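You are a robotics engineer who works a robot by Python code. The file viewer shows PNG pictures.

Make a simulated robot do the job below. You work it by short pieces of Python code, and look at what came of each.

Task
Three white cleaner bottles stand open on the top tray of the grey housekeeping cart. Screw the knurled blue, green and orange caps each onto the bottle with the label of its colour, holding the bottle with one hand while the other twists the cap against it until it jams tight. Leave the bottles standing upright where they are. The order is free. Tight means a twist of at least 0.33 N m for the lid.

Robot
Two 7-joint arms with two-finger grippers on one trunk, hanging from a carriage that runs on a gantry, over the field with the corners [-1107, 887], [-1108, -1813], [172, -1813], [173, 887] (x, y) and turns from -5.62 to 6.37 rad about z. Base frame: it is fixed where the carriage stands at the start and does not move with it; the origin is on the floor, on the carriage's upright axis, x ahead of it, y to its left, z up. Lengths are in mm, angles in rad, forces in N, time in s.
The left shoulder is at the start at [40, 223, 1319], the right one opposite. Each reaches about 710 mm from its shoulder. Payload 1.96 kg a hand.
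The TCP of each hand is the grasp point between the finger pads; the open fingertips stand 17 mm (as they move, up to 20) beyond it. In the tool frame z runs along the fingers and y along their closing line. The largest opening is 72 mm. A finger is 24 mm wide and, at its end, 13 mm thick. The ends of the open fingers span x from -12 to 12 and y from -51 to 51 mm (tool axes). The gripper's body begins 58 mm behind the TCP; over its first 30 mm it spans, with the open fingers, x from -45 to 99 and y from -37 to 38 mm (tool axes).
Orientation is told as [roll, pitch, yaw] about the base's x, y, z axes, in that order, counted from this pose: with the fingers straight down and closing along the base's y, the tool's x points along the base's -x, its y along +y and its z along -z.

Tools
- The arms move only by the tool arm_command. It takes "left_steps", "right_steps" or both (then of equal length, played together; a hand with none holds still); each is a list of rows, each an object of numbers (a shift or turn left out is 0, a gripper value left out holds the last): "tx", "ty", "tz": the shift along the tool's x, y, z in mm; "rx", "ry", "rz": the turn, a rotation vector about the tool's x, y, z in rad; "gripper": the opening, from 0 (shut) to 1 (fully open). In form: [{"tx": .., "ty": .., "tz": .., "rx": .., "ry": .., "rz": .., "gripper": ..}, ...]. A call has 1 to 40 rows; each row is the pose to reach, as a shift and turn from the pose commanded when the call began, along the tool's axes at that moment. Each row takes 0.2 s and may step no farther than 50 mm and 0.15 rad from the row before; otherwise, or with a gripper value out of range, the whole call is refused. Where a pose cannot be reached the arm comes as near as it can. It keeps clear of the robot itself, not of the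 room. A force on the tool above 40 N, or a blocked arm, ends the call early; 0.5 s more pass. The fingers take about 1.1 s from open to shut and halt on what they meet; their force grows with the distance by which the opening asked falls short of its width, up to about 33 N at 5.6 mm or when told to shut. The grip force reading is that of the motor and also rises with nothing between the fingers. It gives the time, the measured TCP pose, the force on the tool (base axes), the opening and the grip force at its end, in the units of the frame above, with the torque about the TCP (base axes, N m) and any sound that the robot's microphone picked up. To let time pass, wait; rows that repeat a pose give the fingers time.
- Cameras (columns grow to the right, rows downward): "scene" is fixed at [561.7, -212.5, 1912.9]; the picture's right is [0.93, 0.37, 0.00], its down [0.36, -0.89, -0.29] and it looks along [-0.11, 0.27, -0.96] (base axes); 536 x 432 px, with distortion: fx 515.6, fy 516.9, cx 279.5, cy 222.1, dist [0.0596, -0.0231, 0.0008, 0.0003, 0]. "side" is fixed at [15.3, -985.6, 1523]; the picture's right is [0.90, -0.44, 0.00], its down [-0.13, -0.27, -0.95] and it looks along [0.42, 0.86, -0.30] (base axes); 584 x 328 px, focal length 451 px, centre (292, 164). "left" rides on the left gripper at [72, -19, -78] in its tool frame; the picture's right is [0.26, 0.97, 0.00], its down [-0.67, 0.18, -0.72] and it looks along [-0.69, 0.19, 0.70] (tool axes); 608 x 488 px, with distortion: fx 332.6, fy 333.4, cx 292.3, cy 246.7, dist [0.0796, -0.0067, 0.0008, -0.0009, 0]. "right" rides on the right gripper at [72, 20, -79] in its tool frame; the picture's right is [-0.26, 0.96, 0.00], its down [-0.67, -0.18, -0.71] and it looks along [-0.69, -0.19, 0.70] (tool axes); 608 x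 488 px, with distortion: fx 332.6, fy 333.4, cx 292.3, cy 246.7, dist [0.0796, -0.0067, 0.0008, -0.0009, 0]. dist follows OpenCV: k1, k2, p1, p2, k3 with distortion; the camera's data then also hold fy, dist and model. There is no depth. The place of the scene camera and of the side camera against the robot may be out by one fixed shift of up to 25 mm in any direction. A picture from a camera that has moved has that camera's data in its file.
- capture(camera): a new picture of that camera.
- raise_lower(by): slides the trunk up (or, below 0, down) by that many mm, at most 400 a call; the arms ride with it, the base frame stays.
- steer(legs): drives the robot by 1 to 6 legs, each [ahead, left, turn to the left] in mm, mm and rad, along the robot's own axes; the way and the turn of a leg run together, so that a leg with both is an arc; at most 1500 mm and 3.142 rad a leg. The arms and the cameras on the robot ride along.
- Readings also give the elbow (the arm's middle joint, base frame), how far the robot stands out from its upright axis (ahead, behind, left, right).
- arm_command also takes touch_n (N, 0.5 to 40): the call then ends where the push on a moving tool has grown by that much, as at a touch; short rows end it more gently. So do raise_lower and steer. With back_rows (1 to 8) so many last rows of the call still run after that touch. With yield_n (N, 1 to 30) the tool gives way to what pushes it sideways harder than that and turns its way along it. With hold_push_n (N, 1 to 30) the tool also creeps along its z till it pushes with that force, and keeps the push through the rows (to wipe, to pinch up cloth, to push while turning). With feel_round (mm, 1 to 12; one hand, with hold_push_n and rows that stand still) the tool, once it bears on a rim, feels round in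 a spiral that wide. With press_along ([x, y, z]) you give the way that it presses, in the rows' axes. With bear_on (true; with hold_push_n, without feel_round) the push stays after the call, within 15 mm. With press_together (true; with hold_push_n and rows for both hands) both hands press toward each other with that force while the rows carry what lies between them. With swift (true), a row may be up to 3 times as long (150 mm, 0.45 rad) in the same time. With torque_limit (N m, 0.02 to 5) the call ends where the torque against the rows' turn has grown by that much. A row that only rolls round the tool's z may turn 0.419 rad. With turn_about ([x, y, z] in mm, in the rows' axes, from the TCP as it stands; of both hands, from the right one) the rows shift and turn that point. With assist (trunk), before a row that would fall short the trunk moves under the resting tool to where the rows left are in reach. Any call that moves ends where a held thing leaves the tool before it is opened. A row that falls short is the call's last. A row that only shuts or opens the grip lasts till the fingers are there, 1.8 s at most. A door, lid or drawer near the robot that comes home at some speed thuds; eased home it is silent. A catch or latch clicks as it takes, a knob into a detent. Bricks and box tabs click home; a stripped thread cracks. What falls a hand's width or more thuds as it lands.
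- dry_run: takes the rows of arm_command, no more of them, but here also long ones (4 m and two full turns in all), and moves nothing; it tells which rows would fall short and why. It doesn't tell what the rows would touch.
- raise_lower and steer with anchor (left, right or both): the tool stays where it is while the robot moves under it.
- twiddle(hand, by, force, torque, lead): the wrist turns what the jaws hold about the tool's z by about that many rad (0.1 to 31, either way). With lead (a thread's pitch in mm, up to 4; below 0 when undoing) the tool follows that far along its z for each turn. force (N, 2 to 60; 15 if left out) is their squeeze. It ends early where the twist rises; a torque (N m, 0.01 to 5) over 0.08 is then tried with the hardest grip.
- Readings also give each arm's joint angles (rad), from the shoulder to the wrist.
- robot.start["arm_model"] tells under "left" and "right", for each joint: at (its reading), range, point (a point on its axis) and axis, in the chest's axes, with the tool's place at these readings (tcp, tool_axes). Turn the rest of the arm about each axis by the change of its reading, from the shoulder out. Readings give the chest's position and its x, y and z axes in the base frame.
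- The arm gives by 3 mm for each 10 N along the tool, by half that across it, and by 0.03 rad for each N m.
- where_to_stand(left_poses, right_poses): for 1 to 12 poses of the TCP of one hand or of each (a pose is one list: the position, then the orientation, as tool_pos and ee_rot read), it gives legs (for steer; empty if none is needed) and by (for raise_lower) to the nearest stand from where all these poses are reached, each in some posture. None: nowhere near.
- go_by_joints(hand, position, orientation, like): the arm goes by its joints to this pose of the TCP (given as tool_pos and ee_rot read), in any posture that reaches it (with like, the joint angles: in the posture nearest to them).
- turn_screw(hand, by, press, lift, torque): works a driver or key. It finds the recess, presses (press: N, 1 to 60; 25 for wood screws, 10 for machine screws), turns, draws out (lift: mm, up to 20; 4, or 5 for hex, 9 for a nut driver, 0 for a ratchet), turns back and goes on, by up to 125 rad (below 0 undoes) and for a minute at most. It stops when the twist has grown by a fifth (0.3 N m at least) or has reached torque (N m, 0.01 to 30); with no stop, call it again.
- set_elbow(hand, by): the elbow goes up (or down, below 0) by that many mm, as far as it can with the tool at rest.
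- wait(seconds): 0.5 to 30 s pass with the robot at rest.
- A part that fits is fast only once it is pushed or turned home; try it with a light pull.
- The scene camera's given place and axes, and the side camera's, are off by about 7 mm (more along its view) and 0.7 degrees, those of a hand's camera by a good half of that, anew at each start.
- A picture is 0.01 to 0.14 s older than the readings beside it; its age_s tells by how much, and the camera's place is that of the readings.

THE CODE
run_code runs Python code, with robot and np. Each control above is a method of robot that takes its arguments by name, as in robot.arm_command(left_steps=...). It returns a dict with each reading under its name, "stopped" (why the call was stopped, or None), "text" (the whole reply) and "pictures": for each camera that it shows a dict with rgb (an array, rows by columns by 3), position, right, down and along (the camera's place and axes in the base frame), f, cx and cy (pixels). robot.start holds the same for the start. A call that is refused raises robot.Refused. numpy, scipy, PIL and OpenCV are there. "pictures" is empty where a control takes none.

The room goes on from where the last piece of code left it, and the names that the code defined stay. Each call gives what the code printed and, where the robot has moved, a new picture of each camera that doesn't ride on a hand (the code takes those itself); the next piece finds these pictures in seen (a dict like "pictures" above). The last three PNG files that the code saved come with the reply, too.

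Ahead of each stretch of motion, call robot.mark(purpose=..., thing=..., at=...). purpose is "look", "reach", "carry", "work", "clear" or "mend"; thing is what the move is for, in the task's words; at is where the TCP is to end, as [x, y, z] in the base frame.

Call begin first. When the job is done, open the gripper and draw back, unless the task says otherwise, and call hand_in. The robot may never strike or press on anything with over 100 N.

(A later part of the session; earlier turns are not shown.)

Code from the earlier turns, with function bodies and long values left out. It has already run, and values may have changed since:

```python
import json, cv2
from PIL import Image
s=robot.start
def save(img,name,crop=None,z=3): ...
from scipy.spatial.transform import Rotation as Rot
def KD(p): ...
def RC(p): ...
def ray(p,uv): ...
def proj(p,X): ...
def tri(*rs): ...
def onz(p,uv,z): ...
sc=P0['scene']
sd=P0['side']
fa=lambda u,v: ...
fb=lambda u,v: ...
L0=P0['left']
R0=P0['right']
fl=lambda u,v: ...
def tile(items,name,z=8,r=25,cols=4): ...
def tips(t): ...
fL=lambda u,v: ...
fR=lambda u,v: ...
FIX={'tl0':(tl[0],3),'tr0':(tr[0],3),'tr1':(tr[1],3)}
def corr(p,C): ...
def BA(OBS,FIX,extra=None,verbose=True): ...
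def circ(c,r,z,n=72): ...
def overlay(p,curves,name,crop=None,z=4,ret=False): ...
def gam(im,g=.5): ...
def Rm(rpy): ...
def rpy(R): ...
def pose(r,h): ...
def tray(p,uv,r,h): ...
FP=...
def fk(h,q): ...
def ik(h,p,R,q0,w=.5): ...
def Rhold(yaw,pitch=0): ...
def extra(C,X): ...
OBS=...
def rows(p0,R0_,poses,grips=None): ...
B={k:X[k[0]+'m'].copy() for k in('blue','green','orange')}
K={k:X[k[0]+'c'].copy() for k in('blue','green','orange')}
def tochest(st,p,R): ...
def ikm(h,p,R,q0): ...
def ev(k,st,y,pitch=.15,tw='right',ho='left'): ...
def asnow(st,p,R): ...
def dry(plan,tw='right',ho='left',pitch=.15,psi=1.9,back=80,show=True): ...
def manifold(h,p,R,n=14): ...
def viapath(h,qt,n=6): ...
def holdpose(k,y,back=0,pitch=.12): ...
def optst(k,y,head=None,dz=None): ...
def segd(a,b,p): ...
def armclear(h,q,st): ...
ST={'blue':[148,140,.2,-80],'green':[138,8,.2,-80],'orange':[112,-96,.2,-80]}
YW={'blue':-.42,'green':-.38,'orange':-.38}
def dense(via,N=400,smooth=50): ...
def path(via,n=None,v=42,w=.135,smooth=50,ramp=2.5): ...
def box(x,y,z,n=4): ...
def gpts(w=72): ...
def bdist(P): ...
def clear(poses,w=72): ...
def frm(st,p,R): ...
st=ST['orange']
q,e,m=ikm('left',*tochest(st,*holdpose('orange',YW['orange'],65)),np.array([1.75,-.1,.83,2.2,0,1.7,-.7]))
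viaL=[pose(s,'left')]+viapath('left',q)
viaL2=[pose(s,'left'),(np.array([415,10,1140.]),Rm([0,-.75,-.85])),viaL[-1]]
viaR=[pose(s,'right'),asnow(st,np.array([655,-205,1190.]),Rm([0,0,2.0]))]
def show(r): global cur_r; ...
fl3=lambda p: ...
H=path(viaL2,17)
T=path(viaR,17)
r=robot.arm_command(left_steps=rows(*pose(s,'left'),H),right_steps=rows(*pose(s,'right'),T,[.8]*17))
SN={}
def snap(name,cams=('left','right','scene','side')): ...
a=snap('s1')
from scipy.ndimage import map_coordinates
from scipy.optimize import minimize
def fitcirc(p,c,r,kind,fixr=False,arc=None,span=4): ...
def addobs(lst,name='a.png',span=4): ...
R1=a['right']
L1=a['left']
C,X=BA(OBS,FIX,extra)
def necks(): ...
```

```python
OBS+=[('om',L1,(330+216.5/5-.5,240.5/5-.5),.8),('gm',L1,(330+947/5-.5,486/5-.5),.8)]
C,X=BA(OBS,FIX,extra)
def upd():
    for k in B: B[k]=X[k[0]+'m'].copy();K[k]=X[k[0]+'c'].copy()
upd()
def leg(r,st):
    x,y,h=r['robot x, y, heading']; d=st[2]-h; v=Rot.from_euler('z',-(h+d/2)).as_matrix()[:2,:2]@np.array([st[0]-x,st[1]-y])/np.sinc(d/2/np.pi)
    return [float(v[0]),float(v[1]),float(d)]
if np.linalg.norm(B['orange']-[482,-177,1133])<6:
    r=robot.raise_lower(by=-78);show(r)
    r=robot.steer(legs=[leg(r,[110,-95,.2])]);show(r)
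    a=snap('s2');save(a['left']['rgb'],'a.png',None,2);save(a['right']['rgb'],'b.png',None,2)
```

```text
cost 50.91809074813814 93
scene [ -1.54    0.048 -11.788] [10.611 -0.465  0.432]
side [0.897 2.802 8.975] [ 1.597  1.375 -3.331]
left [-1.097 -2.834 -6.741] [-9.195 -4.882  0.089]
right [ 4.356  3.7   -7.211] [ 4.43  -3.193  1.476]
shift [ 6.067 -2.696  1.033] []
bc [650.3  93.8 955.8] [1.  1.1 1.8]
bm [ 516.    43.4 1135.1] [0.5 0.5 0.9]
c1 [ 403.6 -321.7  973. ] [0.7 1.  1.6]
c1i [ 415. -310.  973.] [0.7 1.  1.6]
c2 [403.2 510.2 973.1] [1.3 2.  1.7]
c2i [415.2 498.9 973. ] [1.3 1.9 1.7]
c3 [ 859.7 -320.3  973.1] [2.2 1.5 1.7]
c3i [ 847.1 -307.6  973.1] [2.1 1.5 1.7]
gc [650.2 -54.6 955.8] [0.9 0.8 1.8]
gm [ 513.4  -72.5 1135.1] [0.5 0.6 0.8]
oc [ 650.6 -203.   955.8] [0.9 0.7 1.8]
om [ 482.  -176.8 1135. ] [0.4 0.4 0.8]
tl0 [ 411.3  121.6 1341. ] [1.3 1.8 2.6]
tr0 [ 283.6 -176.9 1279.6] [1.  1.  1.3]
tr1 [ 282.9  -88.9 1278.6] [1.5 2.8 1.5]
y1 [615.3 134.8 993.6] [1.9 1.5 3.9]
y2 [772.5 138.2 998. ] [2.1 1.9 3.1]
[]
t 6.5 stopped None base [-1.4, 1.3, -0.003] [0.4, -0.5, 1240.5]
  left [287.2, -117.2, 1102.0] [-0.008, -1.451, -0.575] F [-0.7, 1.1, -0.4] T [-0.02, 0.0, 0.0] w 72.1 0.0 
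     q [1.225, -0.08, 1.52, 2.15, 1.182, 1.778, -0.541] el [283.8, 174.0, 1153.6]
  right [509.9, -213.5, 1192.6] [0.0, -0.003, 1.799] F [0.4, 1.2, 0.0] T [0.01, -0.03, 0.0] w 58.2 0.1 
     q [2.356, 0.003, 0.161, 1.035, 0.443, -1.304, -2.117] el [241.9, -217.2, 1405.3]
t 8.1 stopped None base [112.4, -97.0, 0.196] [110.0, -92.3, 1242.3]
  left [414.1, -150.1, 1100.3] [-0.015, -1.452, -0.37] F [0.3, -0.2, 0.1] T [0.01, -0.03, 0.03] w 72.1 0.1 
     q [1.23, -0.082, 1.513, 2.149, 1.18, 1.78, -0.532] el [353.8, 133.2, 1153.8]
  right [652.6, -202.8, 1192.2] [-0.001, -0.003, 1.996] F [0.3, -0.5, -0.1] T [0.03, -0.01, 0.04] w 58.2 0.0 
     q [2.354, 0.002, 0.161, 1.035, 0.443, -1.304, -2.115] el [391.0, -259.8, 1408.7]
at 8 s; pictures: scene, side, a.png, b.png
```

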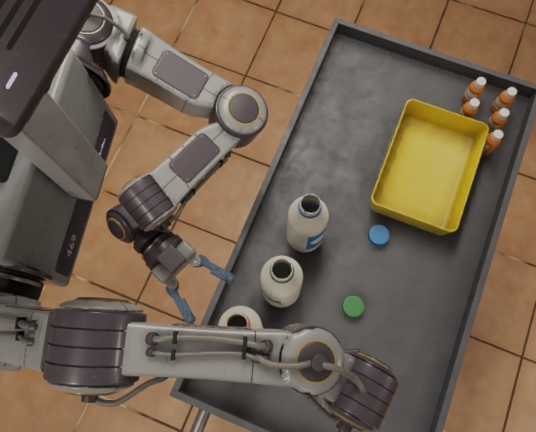

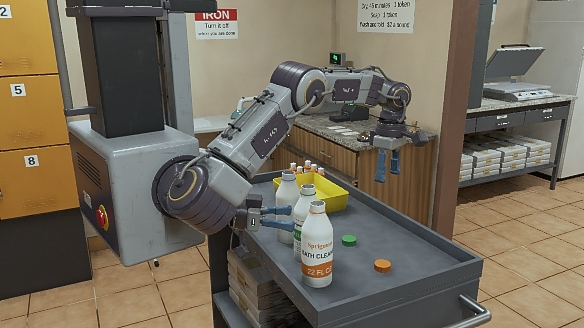

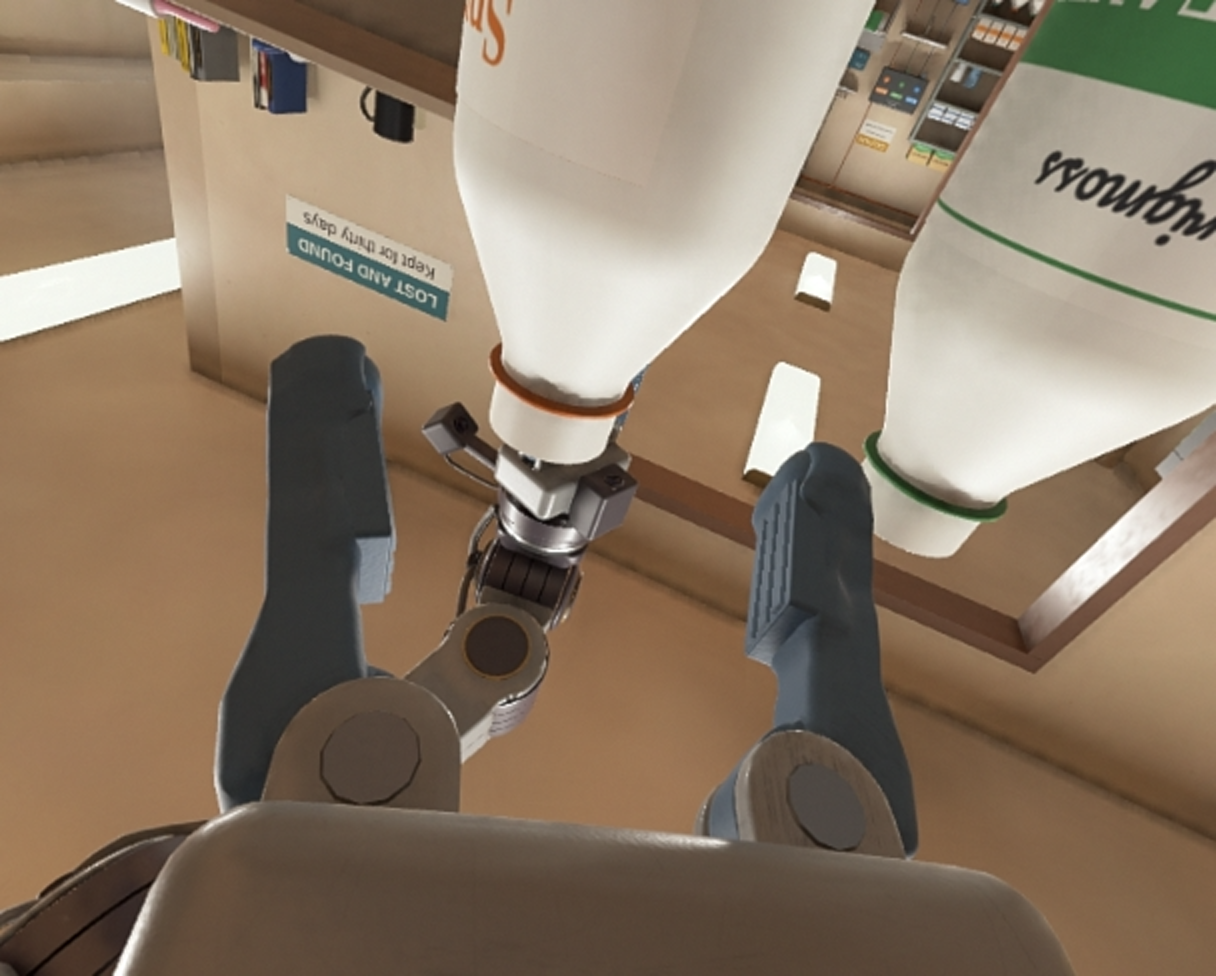

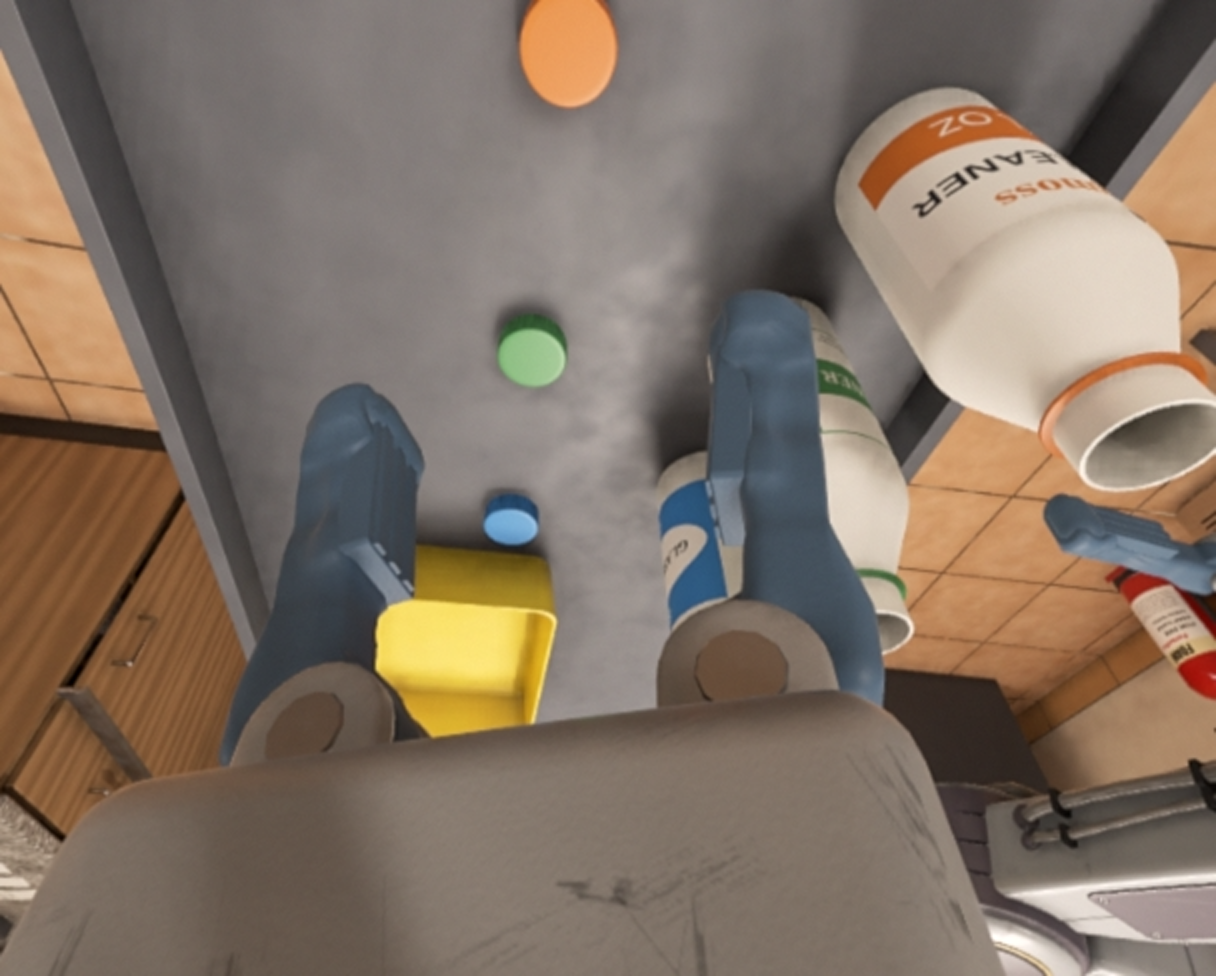

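```python
R2=a['right'];L2=a['left']
addobs([('om',R2),('gc',R2),('bc',R2),('oc',R2)],span=4)
C,X=BA(OBS,FIX,extra);upd()
def necks(): return [circ(X[n],r,X[n][2]+dz) for n in('om','gm','bm') for r,dz in((17.2,0),(19.7,-17.3),(36.2,-65))]
overlay(L2,necks(),'b.png',(210,60,560,290),4)
```

```text
om right [1.6 0.5 0. ] 16.4 1.29
gc right [1.7 0.1 0. ] 19.1 0.41
bc right [ 1.  -0.8  0. ] 19.0 0.5
oc right [2.4 0.5 0. ] 19.4 0.44
cost 55.79586701180502 101
scene [ -1.443  -1.796 -12.304] [10.999 -1.287  3.505]
side [2.214 3.676 5.325] [ 2.702  3.479 -3.063]
left [-1.632 -3.334 -7.195] [-9.078 -9.796  0.691]
right [ 4.392  3.301 -7.847] [ 4.098 -3.391  3.327]
shift [ 6.198 -4.581  3.047] []
bc [651.3  95.8 952.7] [0.7 0.9 1.4]
bm [ 516.    44.3 1134. ] [0.5 0.4 0.8]
c1 [ 404.1 -322.9  970.8] [0.7 0.9 1.4]
c1i [ 415.6 -311.1  970.7] [0.7 0.8 1.4]
c2 [401.4 513.7 970.8] [1.2 1.5 1.4]
c2i [413.6 502.4 970.8] [1.2 1.5 1.4]
c3 [ 862.6 -320.8  970.8] [1.9 1.4 1.4]
c3i [ 849.9 -308.   970.8] [1.9 1.3 1.4]
gc [651.7 -53.4 952.7] [0.6 0.7 1.4]
gm [ 513.5  -72.  1133.8] [0.5 0.5 0.7]
oc [ 652.7 -202.7  952.7] [0.6 0.5 1.4]
om [ 482.3 -176.7 1133.8] [0.4 0.4 0.7]
tl0 [ 410.4  122.3 1341.6] [1.3 1.8 2.6]
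tr0 [ 283.  -177.7 1279.6] [0.9 0.9 1.3]
tr1 [ 282.2  -88.7 1278.4] [1.5 2.8 1.5]
y1 [615.7 136.6 991.6] [1.9 1.4 3.9]
y2 [774.  140.7 995.5] [2.  1.7 3. ]
[]
at 8 s; pictures: a.png, b.png
```

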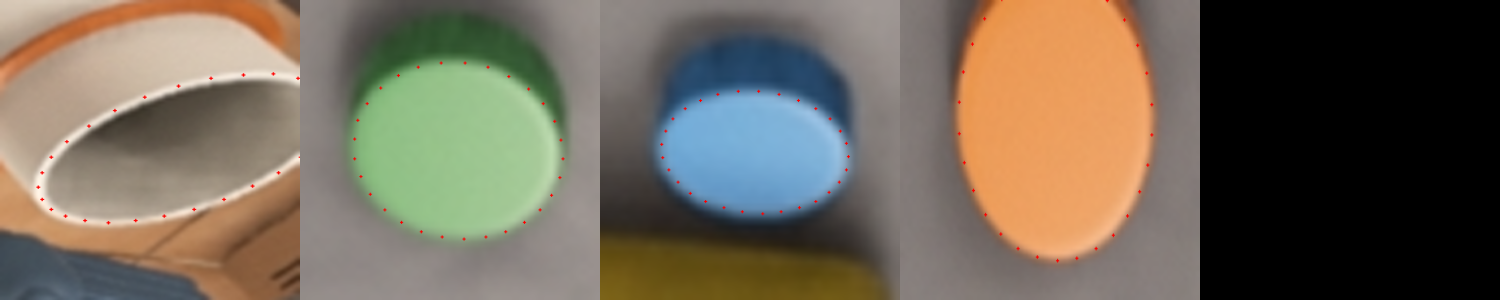

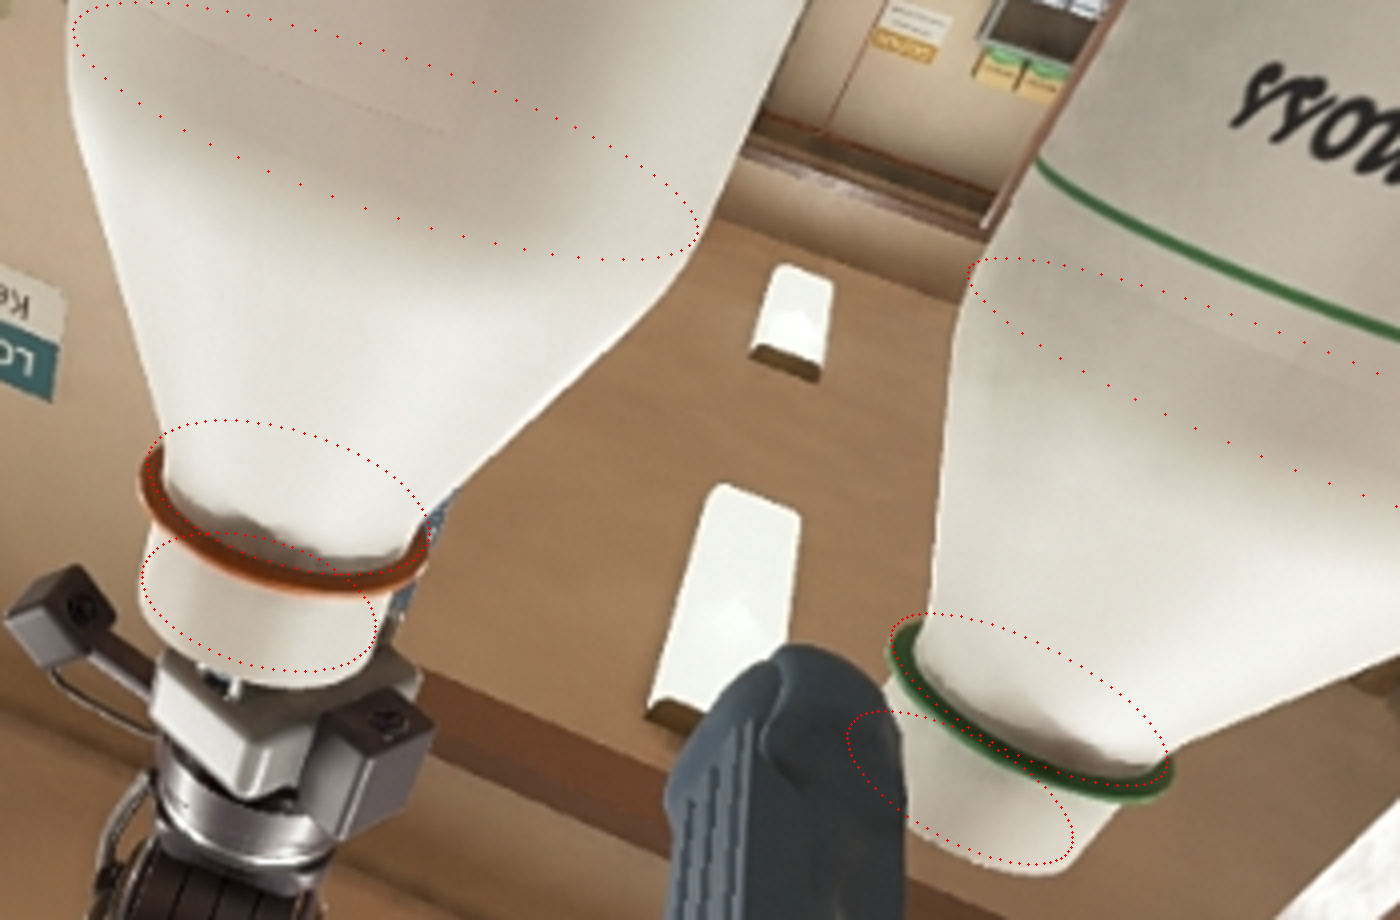

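```python
f4=lambda u,v:(210+u/4-.5,60+v/4-.5)
OBS+=[('om',L2,f4(256,618),1.5),('gm',L2,f4(959,798),1.5)]
C,X=BA(OBS,FIX,extra,False);upd();print(B,K)
for uv in((70,10),(68,80),(75,135),(119,282),(163,430),(805,0),(700,240),(665,298),(555,397),(445,497)):
    o,d=ray(corr(L2,C),np.array(f4(*uv))+.5); t=(B['orange'][:2]-o[:2])@d[:2]/(d[:2]@d[:2]); P=o+t*d-B['orange']; print(uv,np.linalg.norm(P[:2]).round(1),P[2].round(1))
HZ=-35;HB=6
k='orange';hd=holdpose(k,YW[k]);H=[];T=[]
for tp,ps in((K[k]+[0,0,6],2.4),(K[k]+[-30,0,230],2.8),(B[k]+[0,0,40],3),(B[k]+[0,0,8],3),(B[k]+[0,0,8],1.2),(B[k]+[0,0,8],0),(B[k]+[0,0,8],-1.2),(B[k]+[0,0,8],-2.5)):
    T.append((tp,Rm([0,0,ps])));H.append(hd)
print(robot.dry_run(left_steps=rows(*pose(r,'left'),H),right_steps=rows(*pose(r,'right'),T))['text'])
def caps(h): return [circ(X[n],19.9,X[n][2]+dz) for n in('oc','gc','bc') for dz in(-.7,-h)]
Image.fromarray(np.hstack([overlay(R2,caps(15),None,(235,145,295,285),7,True),overlay(sd,caps(15),None,(330,180,400,320),7,True)])).save('a.png')
```

```text
{'blue': array([ 515.746,   44.304, 1133.839]), 'green': array([ 513.147,  -72.092, 1133.74 ]), 'orange': array([ 482.045, -176.811, 1133.683])} {'blue': array([651.126,  95.817, 952.39 ]), 'green': array([651.471, -53.369, 952.396]), 'orange': array([ 652.437, -202.749,  952.337])}
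(70, 10) 36.7 -67.0
(68, 80) 36.0 -60.4
(75, 135) 34.5 -55.1
(119, 282) 27.1 -39.9
(163, 430) 18.5 -22.1
(805, 0) 36.3 -88.5
(700, 240) 36.5 -65.3
(665, 298) 35.6 -58.3
(555, 397) 28.2 -42.8
(445, 497) 19.7 -24.9
right hand would fall short: row 7, 8 (row 7: the arm would meet the robot's body; short by 1.0 mm and 1.518 rad; another posture of the arm reaches the last pose; with assist the robot looks for a place from which the rows are in reach)
at 8 s; pictures: scene, side, a.png
```

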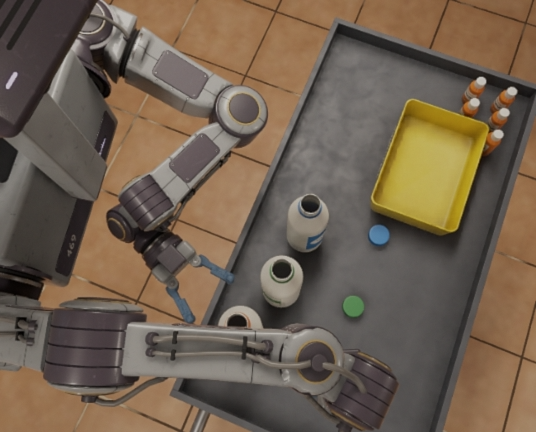

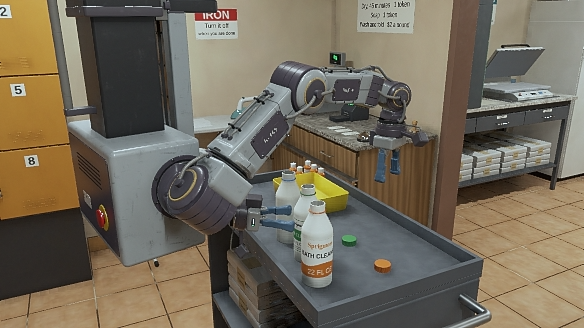

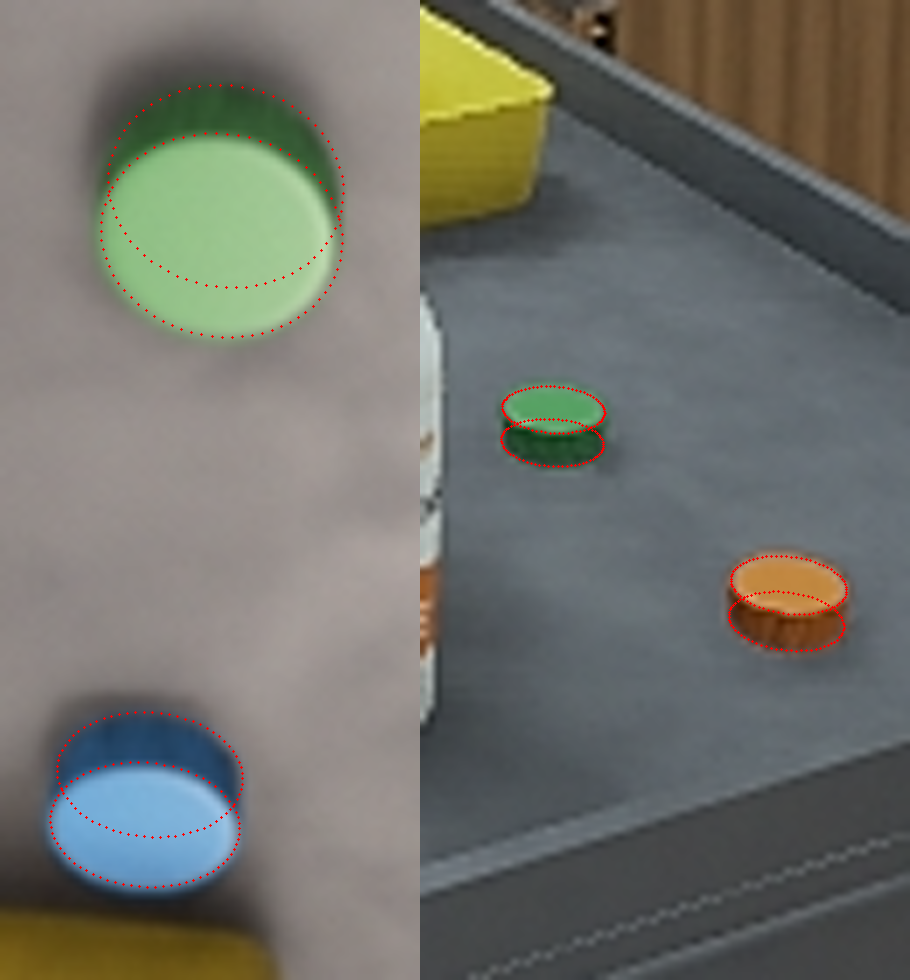

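```python
def drytw(k,pitch,hz,hb,yaw,dz=9,g=.54,gl=.85):
    R=Rhold(yaw,pitch);hd=(B[k]+[0,0,hz]-hb*R[:,2],R);H=[];T=[]
    for tp,ps in[(K[k]+[0,0,8],2.4),(K[k]+[-30,0,230],2.8),(B[k]+[0,0,40],3)]+[(B[k]+[0,0,dz],a) for a in np.arange(3,-3.1,-.5)]:
        T.append((tp,Rm([0,0,ps])));H.append(hd)
    print(pitch,hz,hb,yaw,dz,g,robot.dry_run(left_steps=rows(*pose(r,'left'),H,[gl]*len(H)),right_steps=rows(*pose(r,'right'),T,[g]*len(T)))['text'][:150])
for args in((.12,-35,6,-.38),(.05,-35,6,-.38),(0,-35,6,-.38),(.12,-38,6,-.38),(.05,-37,8,-.38),(.05,-35,6,-.38,9,.75),(.0,-35,6,-.38,6,.75),(.05,-35,6,-.38,5)):
    drytw('orange',*args)
```

```text
0.12 -35 6 -0.38 9 0.54 right hand would fall short: row 13, 14, 15, 16 (row 13: the arm would meet the robot's body; short by 1.0 mm and 1.222 rad; another posture of the ar
0.05 -35 6 -0.38 9 0.54 right hand would fall short: row 13, 14, 15, 16 (row 13: the arm would meet the robot's body; short by 1.0 mm and 1.222 rad; another posture of the ar
0 -35 6 -0.38 9 0.54 right hand would fall short: row 13, 14, 15, 16 (row 13: the arm would meet the robot's body; short by 1.0 mm and 1.222 rad; another posture of the ar
0.12 -38 6 -0.38 9 0.54 right hand would fall short: row 13, 14, 15, 16 (row 13: the arm would meet the robot's body; short by 1.0 mm and 1.222 rad; another posture of the ar
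0.05 -37 8 -0.38 9 0.54 right hand would fall short: row 13, 14, 15, 16 (row 13: the arm would meet the robot's body; short by 1.0 mm and 1.222 rad; another posture of the ar
0.05 -35 6 -0.38 9 0.75 right hand would fall short: row 13, 14, 15, 16 (row 13: the arm would meet the robot's body; short by 1.0 mm and 1.222 rad; another posture of the ar
0.0 -35 6 -0.38 6 0.75 right hand would fall short: row 13, 14, 15, 16 (row 13: the arm would meet the robot's body; short by 1.0 mm and 1.222 rad; another posture of the ar
0.05 -35 6 -0.38 5 0.54 right hand would fall short: row 13, 14, 15, 16 (row 13: the arm would meet the robot's body; short by 1.0 mm and 1.222 rad; another posture of the ar
at 8 s; pictures: scene, side
```

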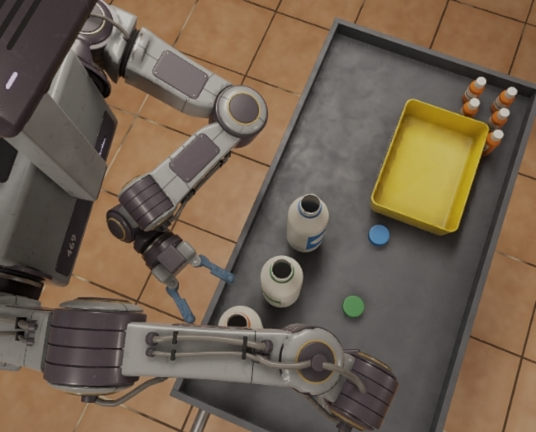

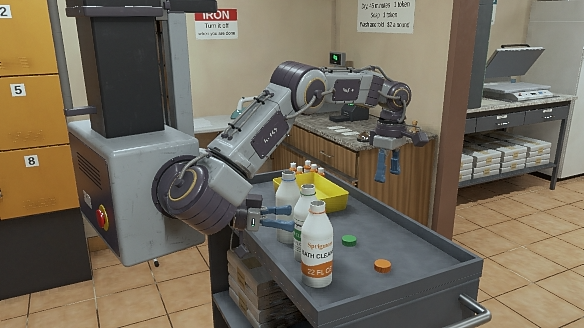

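```python
def rows(p0,R0_,poses,grips=None):
    out=[];prev=np.zeros(3)
    for i,(p,R) in enumerate(poses):
        t=R0_.T@(p-p0); rv=Rot.from_matrix(R0_.T@R).as_rotvec(); n=np.linalg.norm(rv)
        if n>1e-6:
            alt=rv*(1-2*np.pi/n)
            if np.linalg.norm(alt-prev)<np.linalg.norm(rv-prev): rv=alt
        prev=rv
        d=dict(zip(('tx','ty','tz','rx','ry','rz'),map(float,np.r_[t,rv])))
        if grips is not None and grips[i] is not None: d['gripper']=float(grips[i])
        out.append(d)
    return out
for args in((.12,-35,6,-.38),(.1,-35,6,-.38,6,.75),(.05,-35,6,-.38,6,.75)):
    drytw('orange',*args)
```

```text
0.12 -35 6 -0.38 9 0.54 every row is in reach
0.1 -35 6 -0.38 6 0.75 every row is in reach
0.05 -35 6 -0.38 6 0.75 every row is in reach
at 8 s; pictures: scene, side
```

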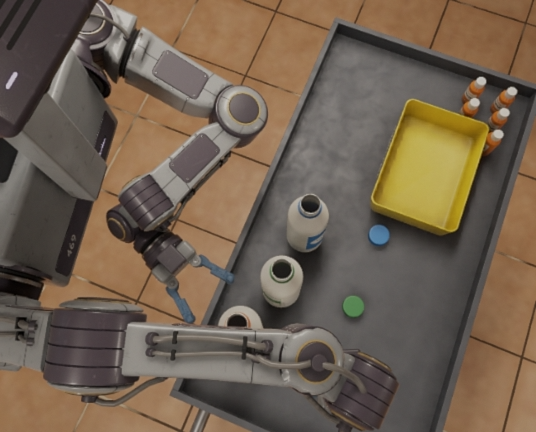

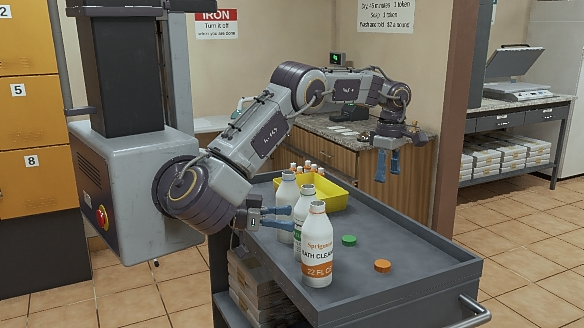

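```python
def holdpose(k,y=None,back=0,pitch=.1):
    R=Rhold(YW[k] if y is None else y,pitch);p=B[k]+[0,0,HZ]-(HB+back)*R[:,2]
    return p,R
def go(L=None,R=None,gl=None,gr=None,n=None,v=42,smooth=50,**kw):
    vl=[pose(cur_r,'left')]+L if L else None; vr=[pose(cur_r,'right')]+R if R else None
    n=n or max(len(path(x,v=v,smooth=smooth)) for x in(vl,vr) if x)
    G=lambda g:(g if isinstance(g,list) else [g]*n)
    if vl: H=path(vl,n,v=v,smooth=smooth);kw['left_steps']=rows(*vl[0],H,G(gl))
    if vr: T=path(vr,n,v=v,smooth=smooth);kw['right_steps']=rows(*vr[0],T,G(gr))
    r=robot.arm_command(**kw);show(r);return r
robot.mark(purpose='reach',thing='orange cap and the bottle with the orange label',at=fl3(K['orange']+[0,0,8]))
r=go(L=[holdpose('orange')],R=[(K['orange']+[0,0,35],Rm([0,0,2.3]))])
a=snap('s3');R3=a['right'];L3=a['left']
addobs([('oc',R3)],'c.png')
overlay(L3,necks(),'a.png',None,2);overlay(R3,caps(15),'b.png',None,2)
```

```text
t 10.2 stopped None base [112.8, -97.4, 0.196] [110.2, -92.7, 1242.8]
  left [477.3, -173.1, 1099.5] [-0.038, -1.469, -0.347] F [0.0, 0.0, -0.1] T [0.02, 0.04, -0.01] w 72.1 0.0 
     q [1.709, -0.283, 1.225, 1.876, 1.035, 1.454, -0.127] el [363.4, 83.2, 1265.7]
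  right [651.0, -202.1, 987.6] [0.002, -0.002, 2.3] F [0.3, -0.6, 0.2] T [0.01, 0.0, 0.01] w 58.2 0.1 
     q [1.979, 0.035, 0.148, 1.138, 0.225, -0.836, -2.241] el [439.8, -260.5, 1318.4]
  left joints allow a turn about the tool's z of [3.316, -5.236]
  right joints allow a turn about the tool's z of [6.283, -2.094]
oc right [ 0.7 -1.6  0. ] 19.0 0.26
at 10 s; pictures: scene, side, c.png, a.png, b.png
```

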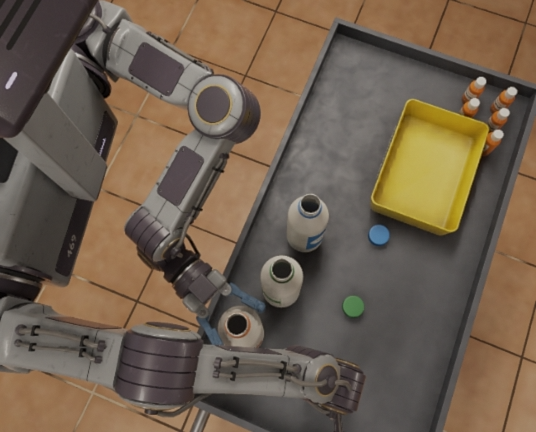

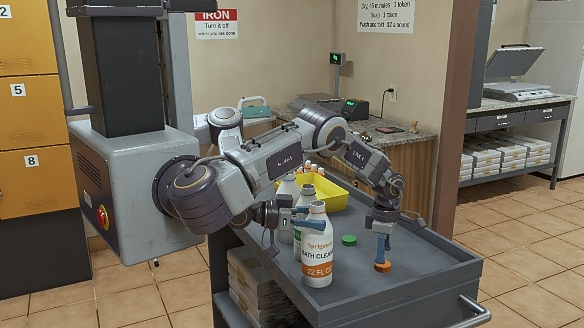

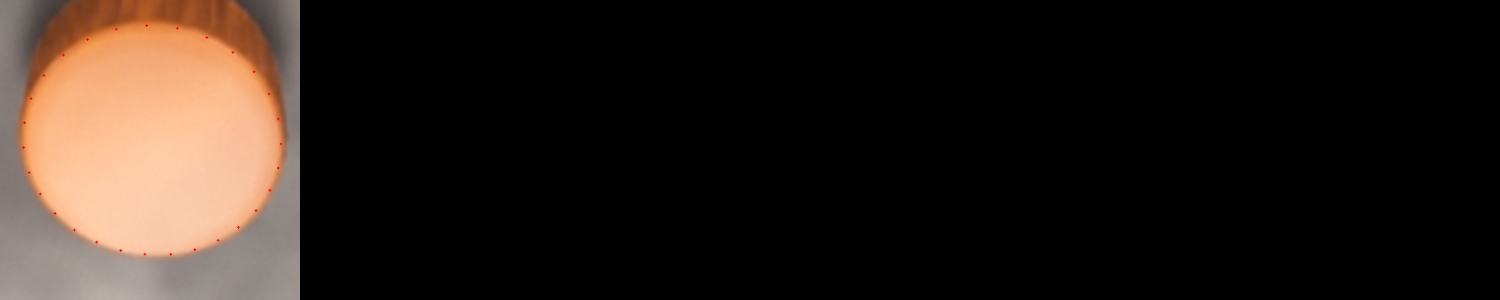

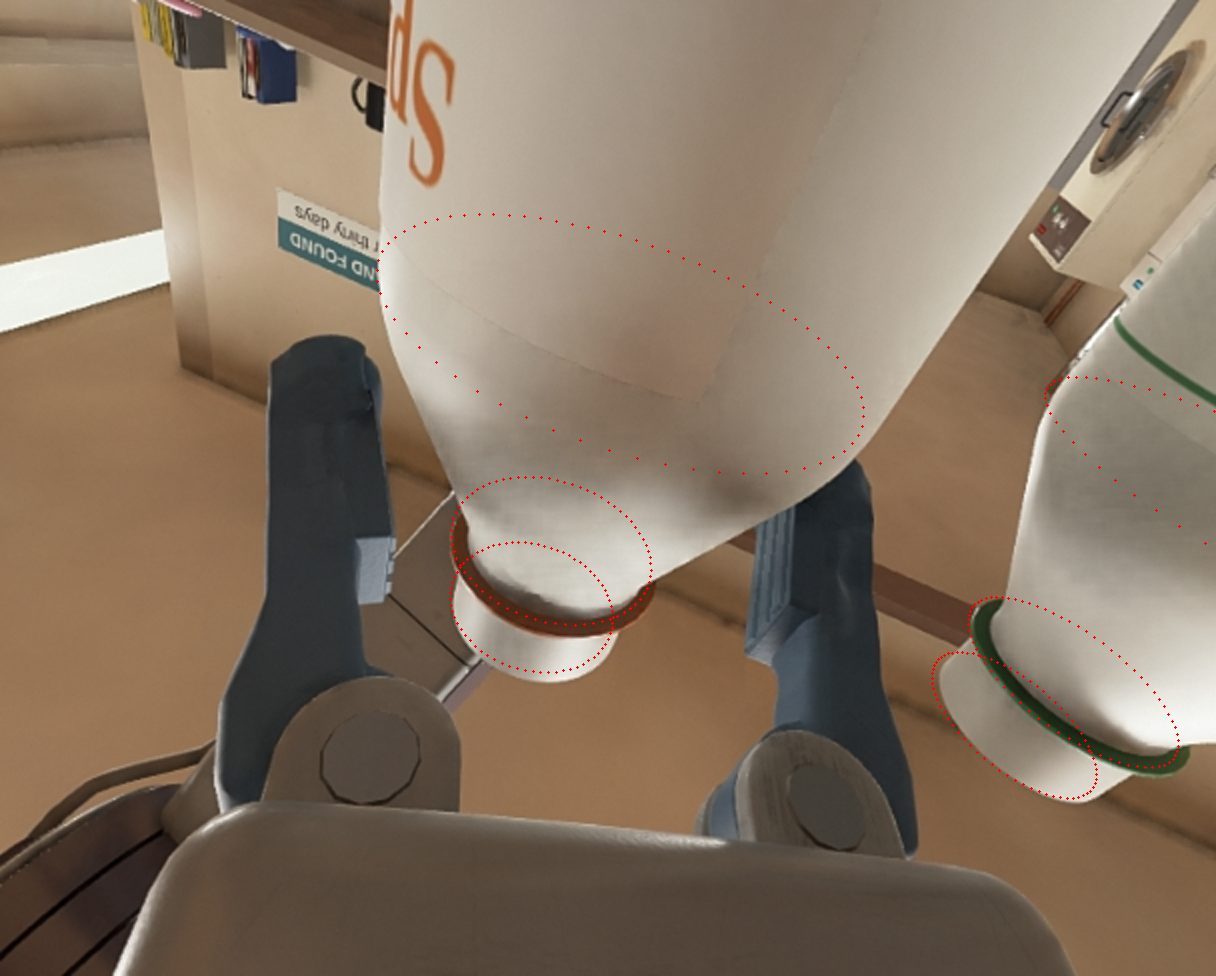

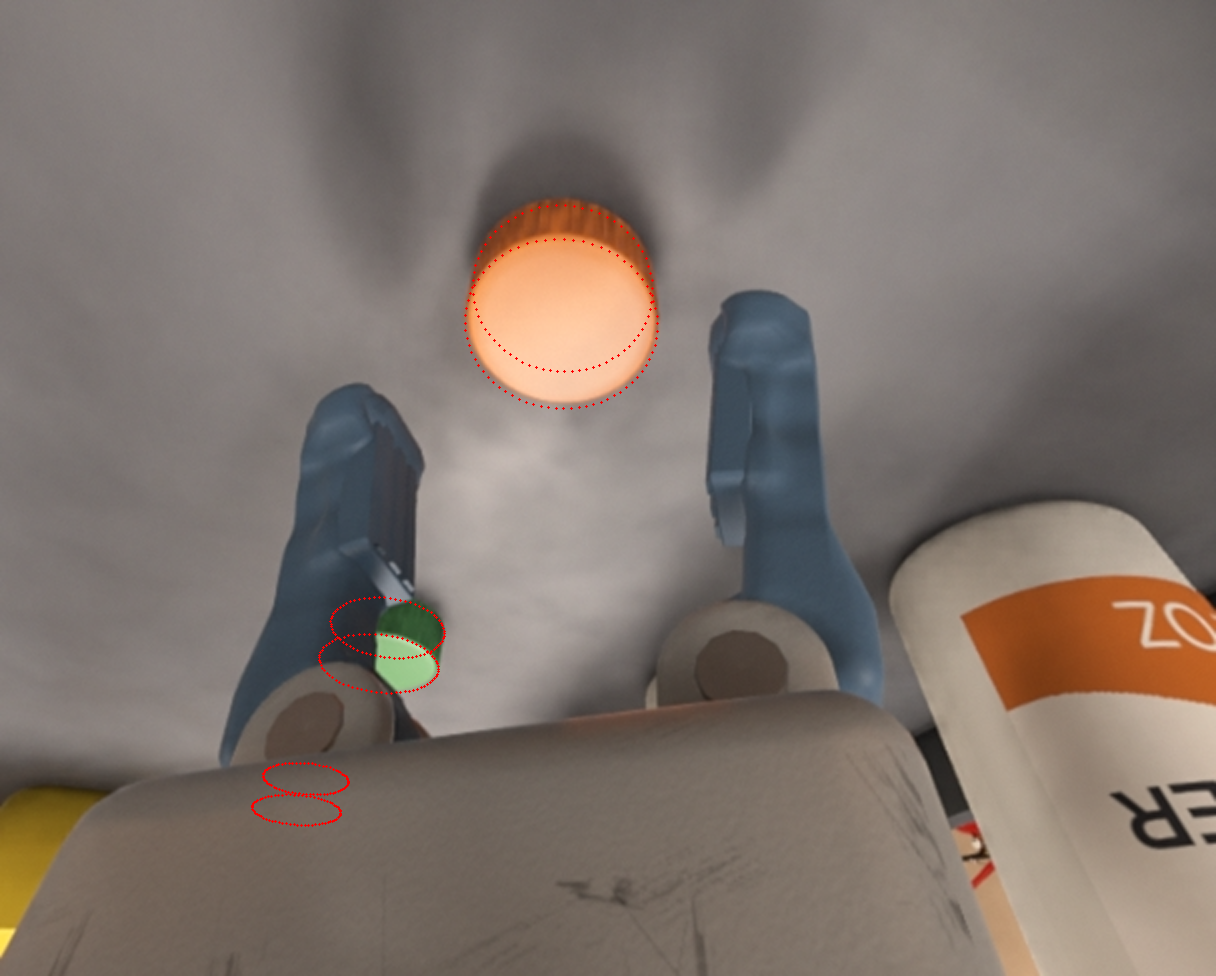

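```python
OBS[-1]=OBS[-1][:3]+(1.5,)
pm=proj(corr(L3,C),X['om'])[0]-.5; pg=proj(corr(L3,C),X['gm'])[0]-.5; pc=proj(corr(R3,C),X['gc'])[0]-.5
OBS+=[('om',L3,pm+[1.5,4.5],2),('gm',L3,pg+[3,1.5],2),('gc',R3,pc+[0,0],1.2)]
C,X=BA(OBS,FIX,extra);upd()
for aa,bb in FP: print(tri(tray(corr(L0,C),aa,s,'left'),tray(corr(R0,C),bb,s,'right'))[0])
def tipline(r,h):
    p,R=pose(r,h); w=r[h+'_gripper_width']; yi=19.5+(w/2-19.5)*69/57; z=20-3*((w-39)/33)**2
    return [np.array([[x,sg*y,z] for x in np.linspace(-12,12,7) for y in(yi,yi+12)])@R.T+p for sg in(1,-1)]
overlay(a['side'],caps(15)+tipline(r,'right'),'a.png',(335,205,415,285),10)
overlay(a['scene'],necks()+tipline(r,'left'),'b.png',(180,250,310,370),7)
```

```text
cost 67.51533840205221 113
scene [ -1.737  -1.852 -11.068] [10.734 -2.162  3.878]
side [2.512 3.28  4.935] [ 3.776  3.808 -3.649]
left [-1.927 -4.33  -6.701] [ -9.388 -11.166   0.127]
right [ 4.526  2.392 -7.476] [ 4.493 -3.653  1.911]
shift [ 5.567 -5.343  3.46 ] []
bc [651.   96.3 951. ] [0.7 0.8 1. ]
bm [ 515.6   44.4 1133.3] [0.5 0.4 0.7]
c1 [ 403.9 -322.7  969.5] [0.6 0.8 1.2]
c1i [ 415.4 -310.8  969.5] [0.7 0.8 1.2]
c2 [400.7 514.5 969.5] [1.1 1.4 1.2]
c2i [413.  503.2 969.5] [1.1 1.3 1.2]
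c3 [ 863.1 -320.9  969.5] [1.9 1.3 1.2]
c3i [ 850.4 -308.1  969.5] [1.9 1.3 1.2]
gc [651.4 -53.  951.1] [0.5 0.6 1. ]
gm [ 512.9  -72.1 1133.2] [0.5 0.5 0.6]
oc [ 652.5 -202.9  950.9] [0.4 0.5 1. ]
om [ 481.8 -176.7 1133.2] [0.4 0.4 0.6]
tl0 [ 409.9  121.9 1341.5] [1.2 1.8 2.6]
tr0 [ 282.7 -177.8 1279.3] [0.9 0.9 1.3]
tr1 [ 281.8  -88.7 1278.2] [1.4 2.8 1.5]
y1 [615.3 137.  990.1] [1.9 1.4 3.9]
y2 [773.9 141.2 993.9] [2.  1.6 2.9]
[('om', 'right', array([0.3, 1.8])), ('om', 'left', array([ 0.8, -2.5])), ('gm', 'left', array([ 0.3, -1.6])), ('om', 'left', array([-0.6, -1.8]))]
[  9.122 -29.322 -21.298]
[  6.591  30.561 -19.091]
[ -5.868 -29.087 -21.574]
[-10.767  31.152 -18.075]
[ 11.381 -39.968  13.083]
[11.813 39.102 13.245]
[ 10.832 -36.213  -0.669]
[10.608 35.026  0.435]
[ 10.883 -25.103 -50.483]
[ 11.321  23.899 -50.822]
at 10 s; pictures: a.png, b.png
```

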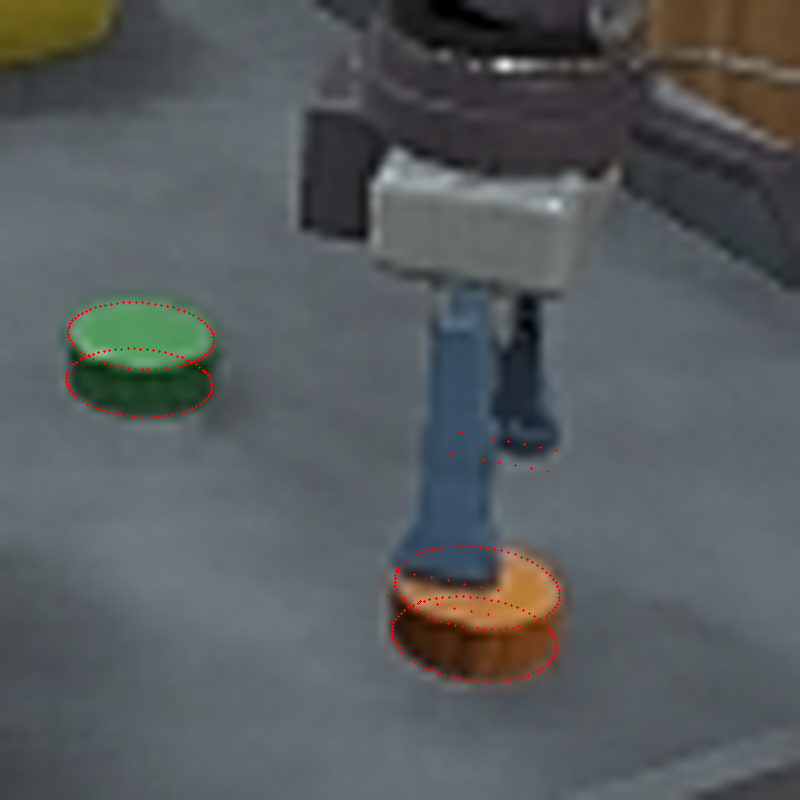

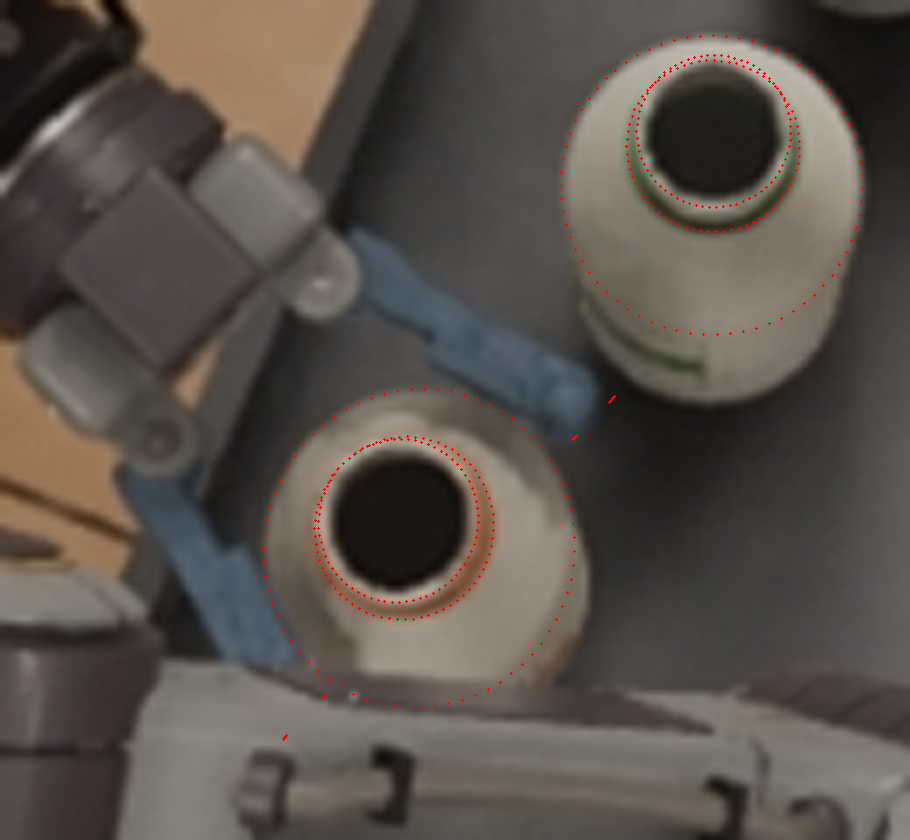

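```python
r=go(L=[(holdpose('orange')[0]+[0,.4,0],holdpose('orange')[1])],R=[(np.r_[K['orange'][:2],957.5],Rm([0,0,2.3]))],touch_n=5)
if r['stopped'] is None:
    r=robot.arm_command(left_steps=[{'gripper':0}],right_steps=[{'gripper':0}]);show(r)
a=snap('s4');R4=a['right'];L4=a['left']
overlay(L4,necks(),'a.png',None,2);overlay(R4,caps(15),'b.png',(150,110,450,330),4)
Image.fromarray(np.hstack([overlay(a['side'],caps(15),None,(335,205,415,289),10,True),overlay(a['scene'],necks(),None,(180,250,310,370),7,True)])).save('c.png')
```

```text
t 11.9 stopped None base [112.8, -97.4, 0.196] [110.2, -92.7, 1242.8]
  left [475.3, -174.7, 1100.1] [0.006, -1.471, -0.385] F [0.4, 0.4, 0.3] T [-0.03, -0.02, 0.0] w 72.1 0.0 
     q [1.676, -0.276, 1.25, 1.874, 1.058, 1.477, -0.152] el [363.2, 84.3, 1258.6]
  right [653.0, -203.4, 958.4] [0.004, -0.001, 2.298] F [0.3, -0.8, 1.0] T [-0.02, 0.01, 0.01] w 58.2 0.0 
     q [1.899, 0.035, 0.138, 1.096, 0.206, -0.798, -2.238] el [444.1, -256.3, 1299.0]
  left joints allow a turn about the tool's z of [3.316, -5.236]
  right joints allow a turn about the tool's z of [6.283, -2.269]
t 14.0 stopped None base [112.8, -97.4, 0.196] [110.4, -92.7, 1242.8]
  left [476.3, -174.2, 1101.6] [-0.015, -1.477, -0.361] F [0.5, 0.5, 7.7] T [-0.06, 0.01, -0.01] w 47.7 28.0 
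     q [1.679, -0.276, 1.248, 1.876, 1.054, 1.478, -0.148] el [361.8, 86.0, 1257.3]
  right [653.1, -202.9, 958.2] [0.004, -0.001, 2.298] F [-0.4, -0.2, 0.4] T [0.0, -0.04, 0.03] w 39.8 32.0 
     q [1.897, 0.033, 0.138, 1.096, 0.204, -0.796, -2.234] el [444.1, -256.3, 1299.0]
  left_mean force [-0.02, 0.34, 3.81]
  right_mean force [0.07, 0.03, -0.2]
  left joints allow a turn about the tool's z of [3.316, -5.236]
  right joints allow a turn about the tool's z of [6.283, -2.269]
at 14 s; pictures: scene, side, a.png, b.png, c.png
```

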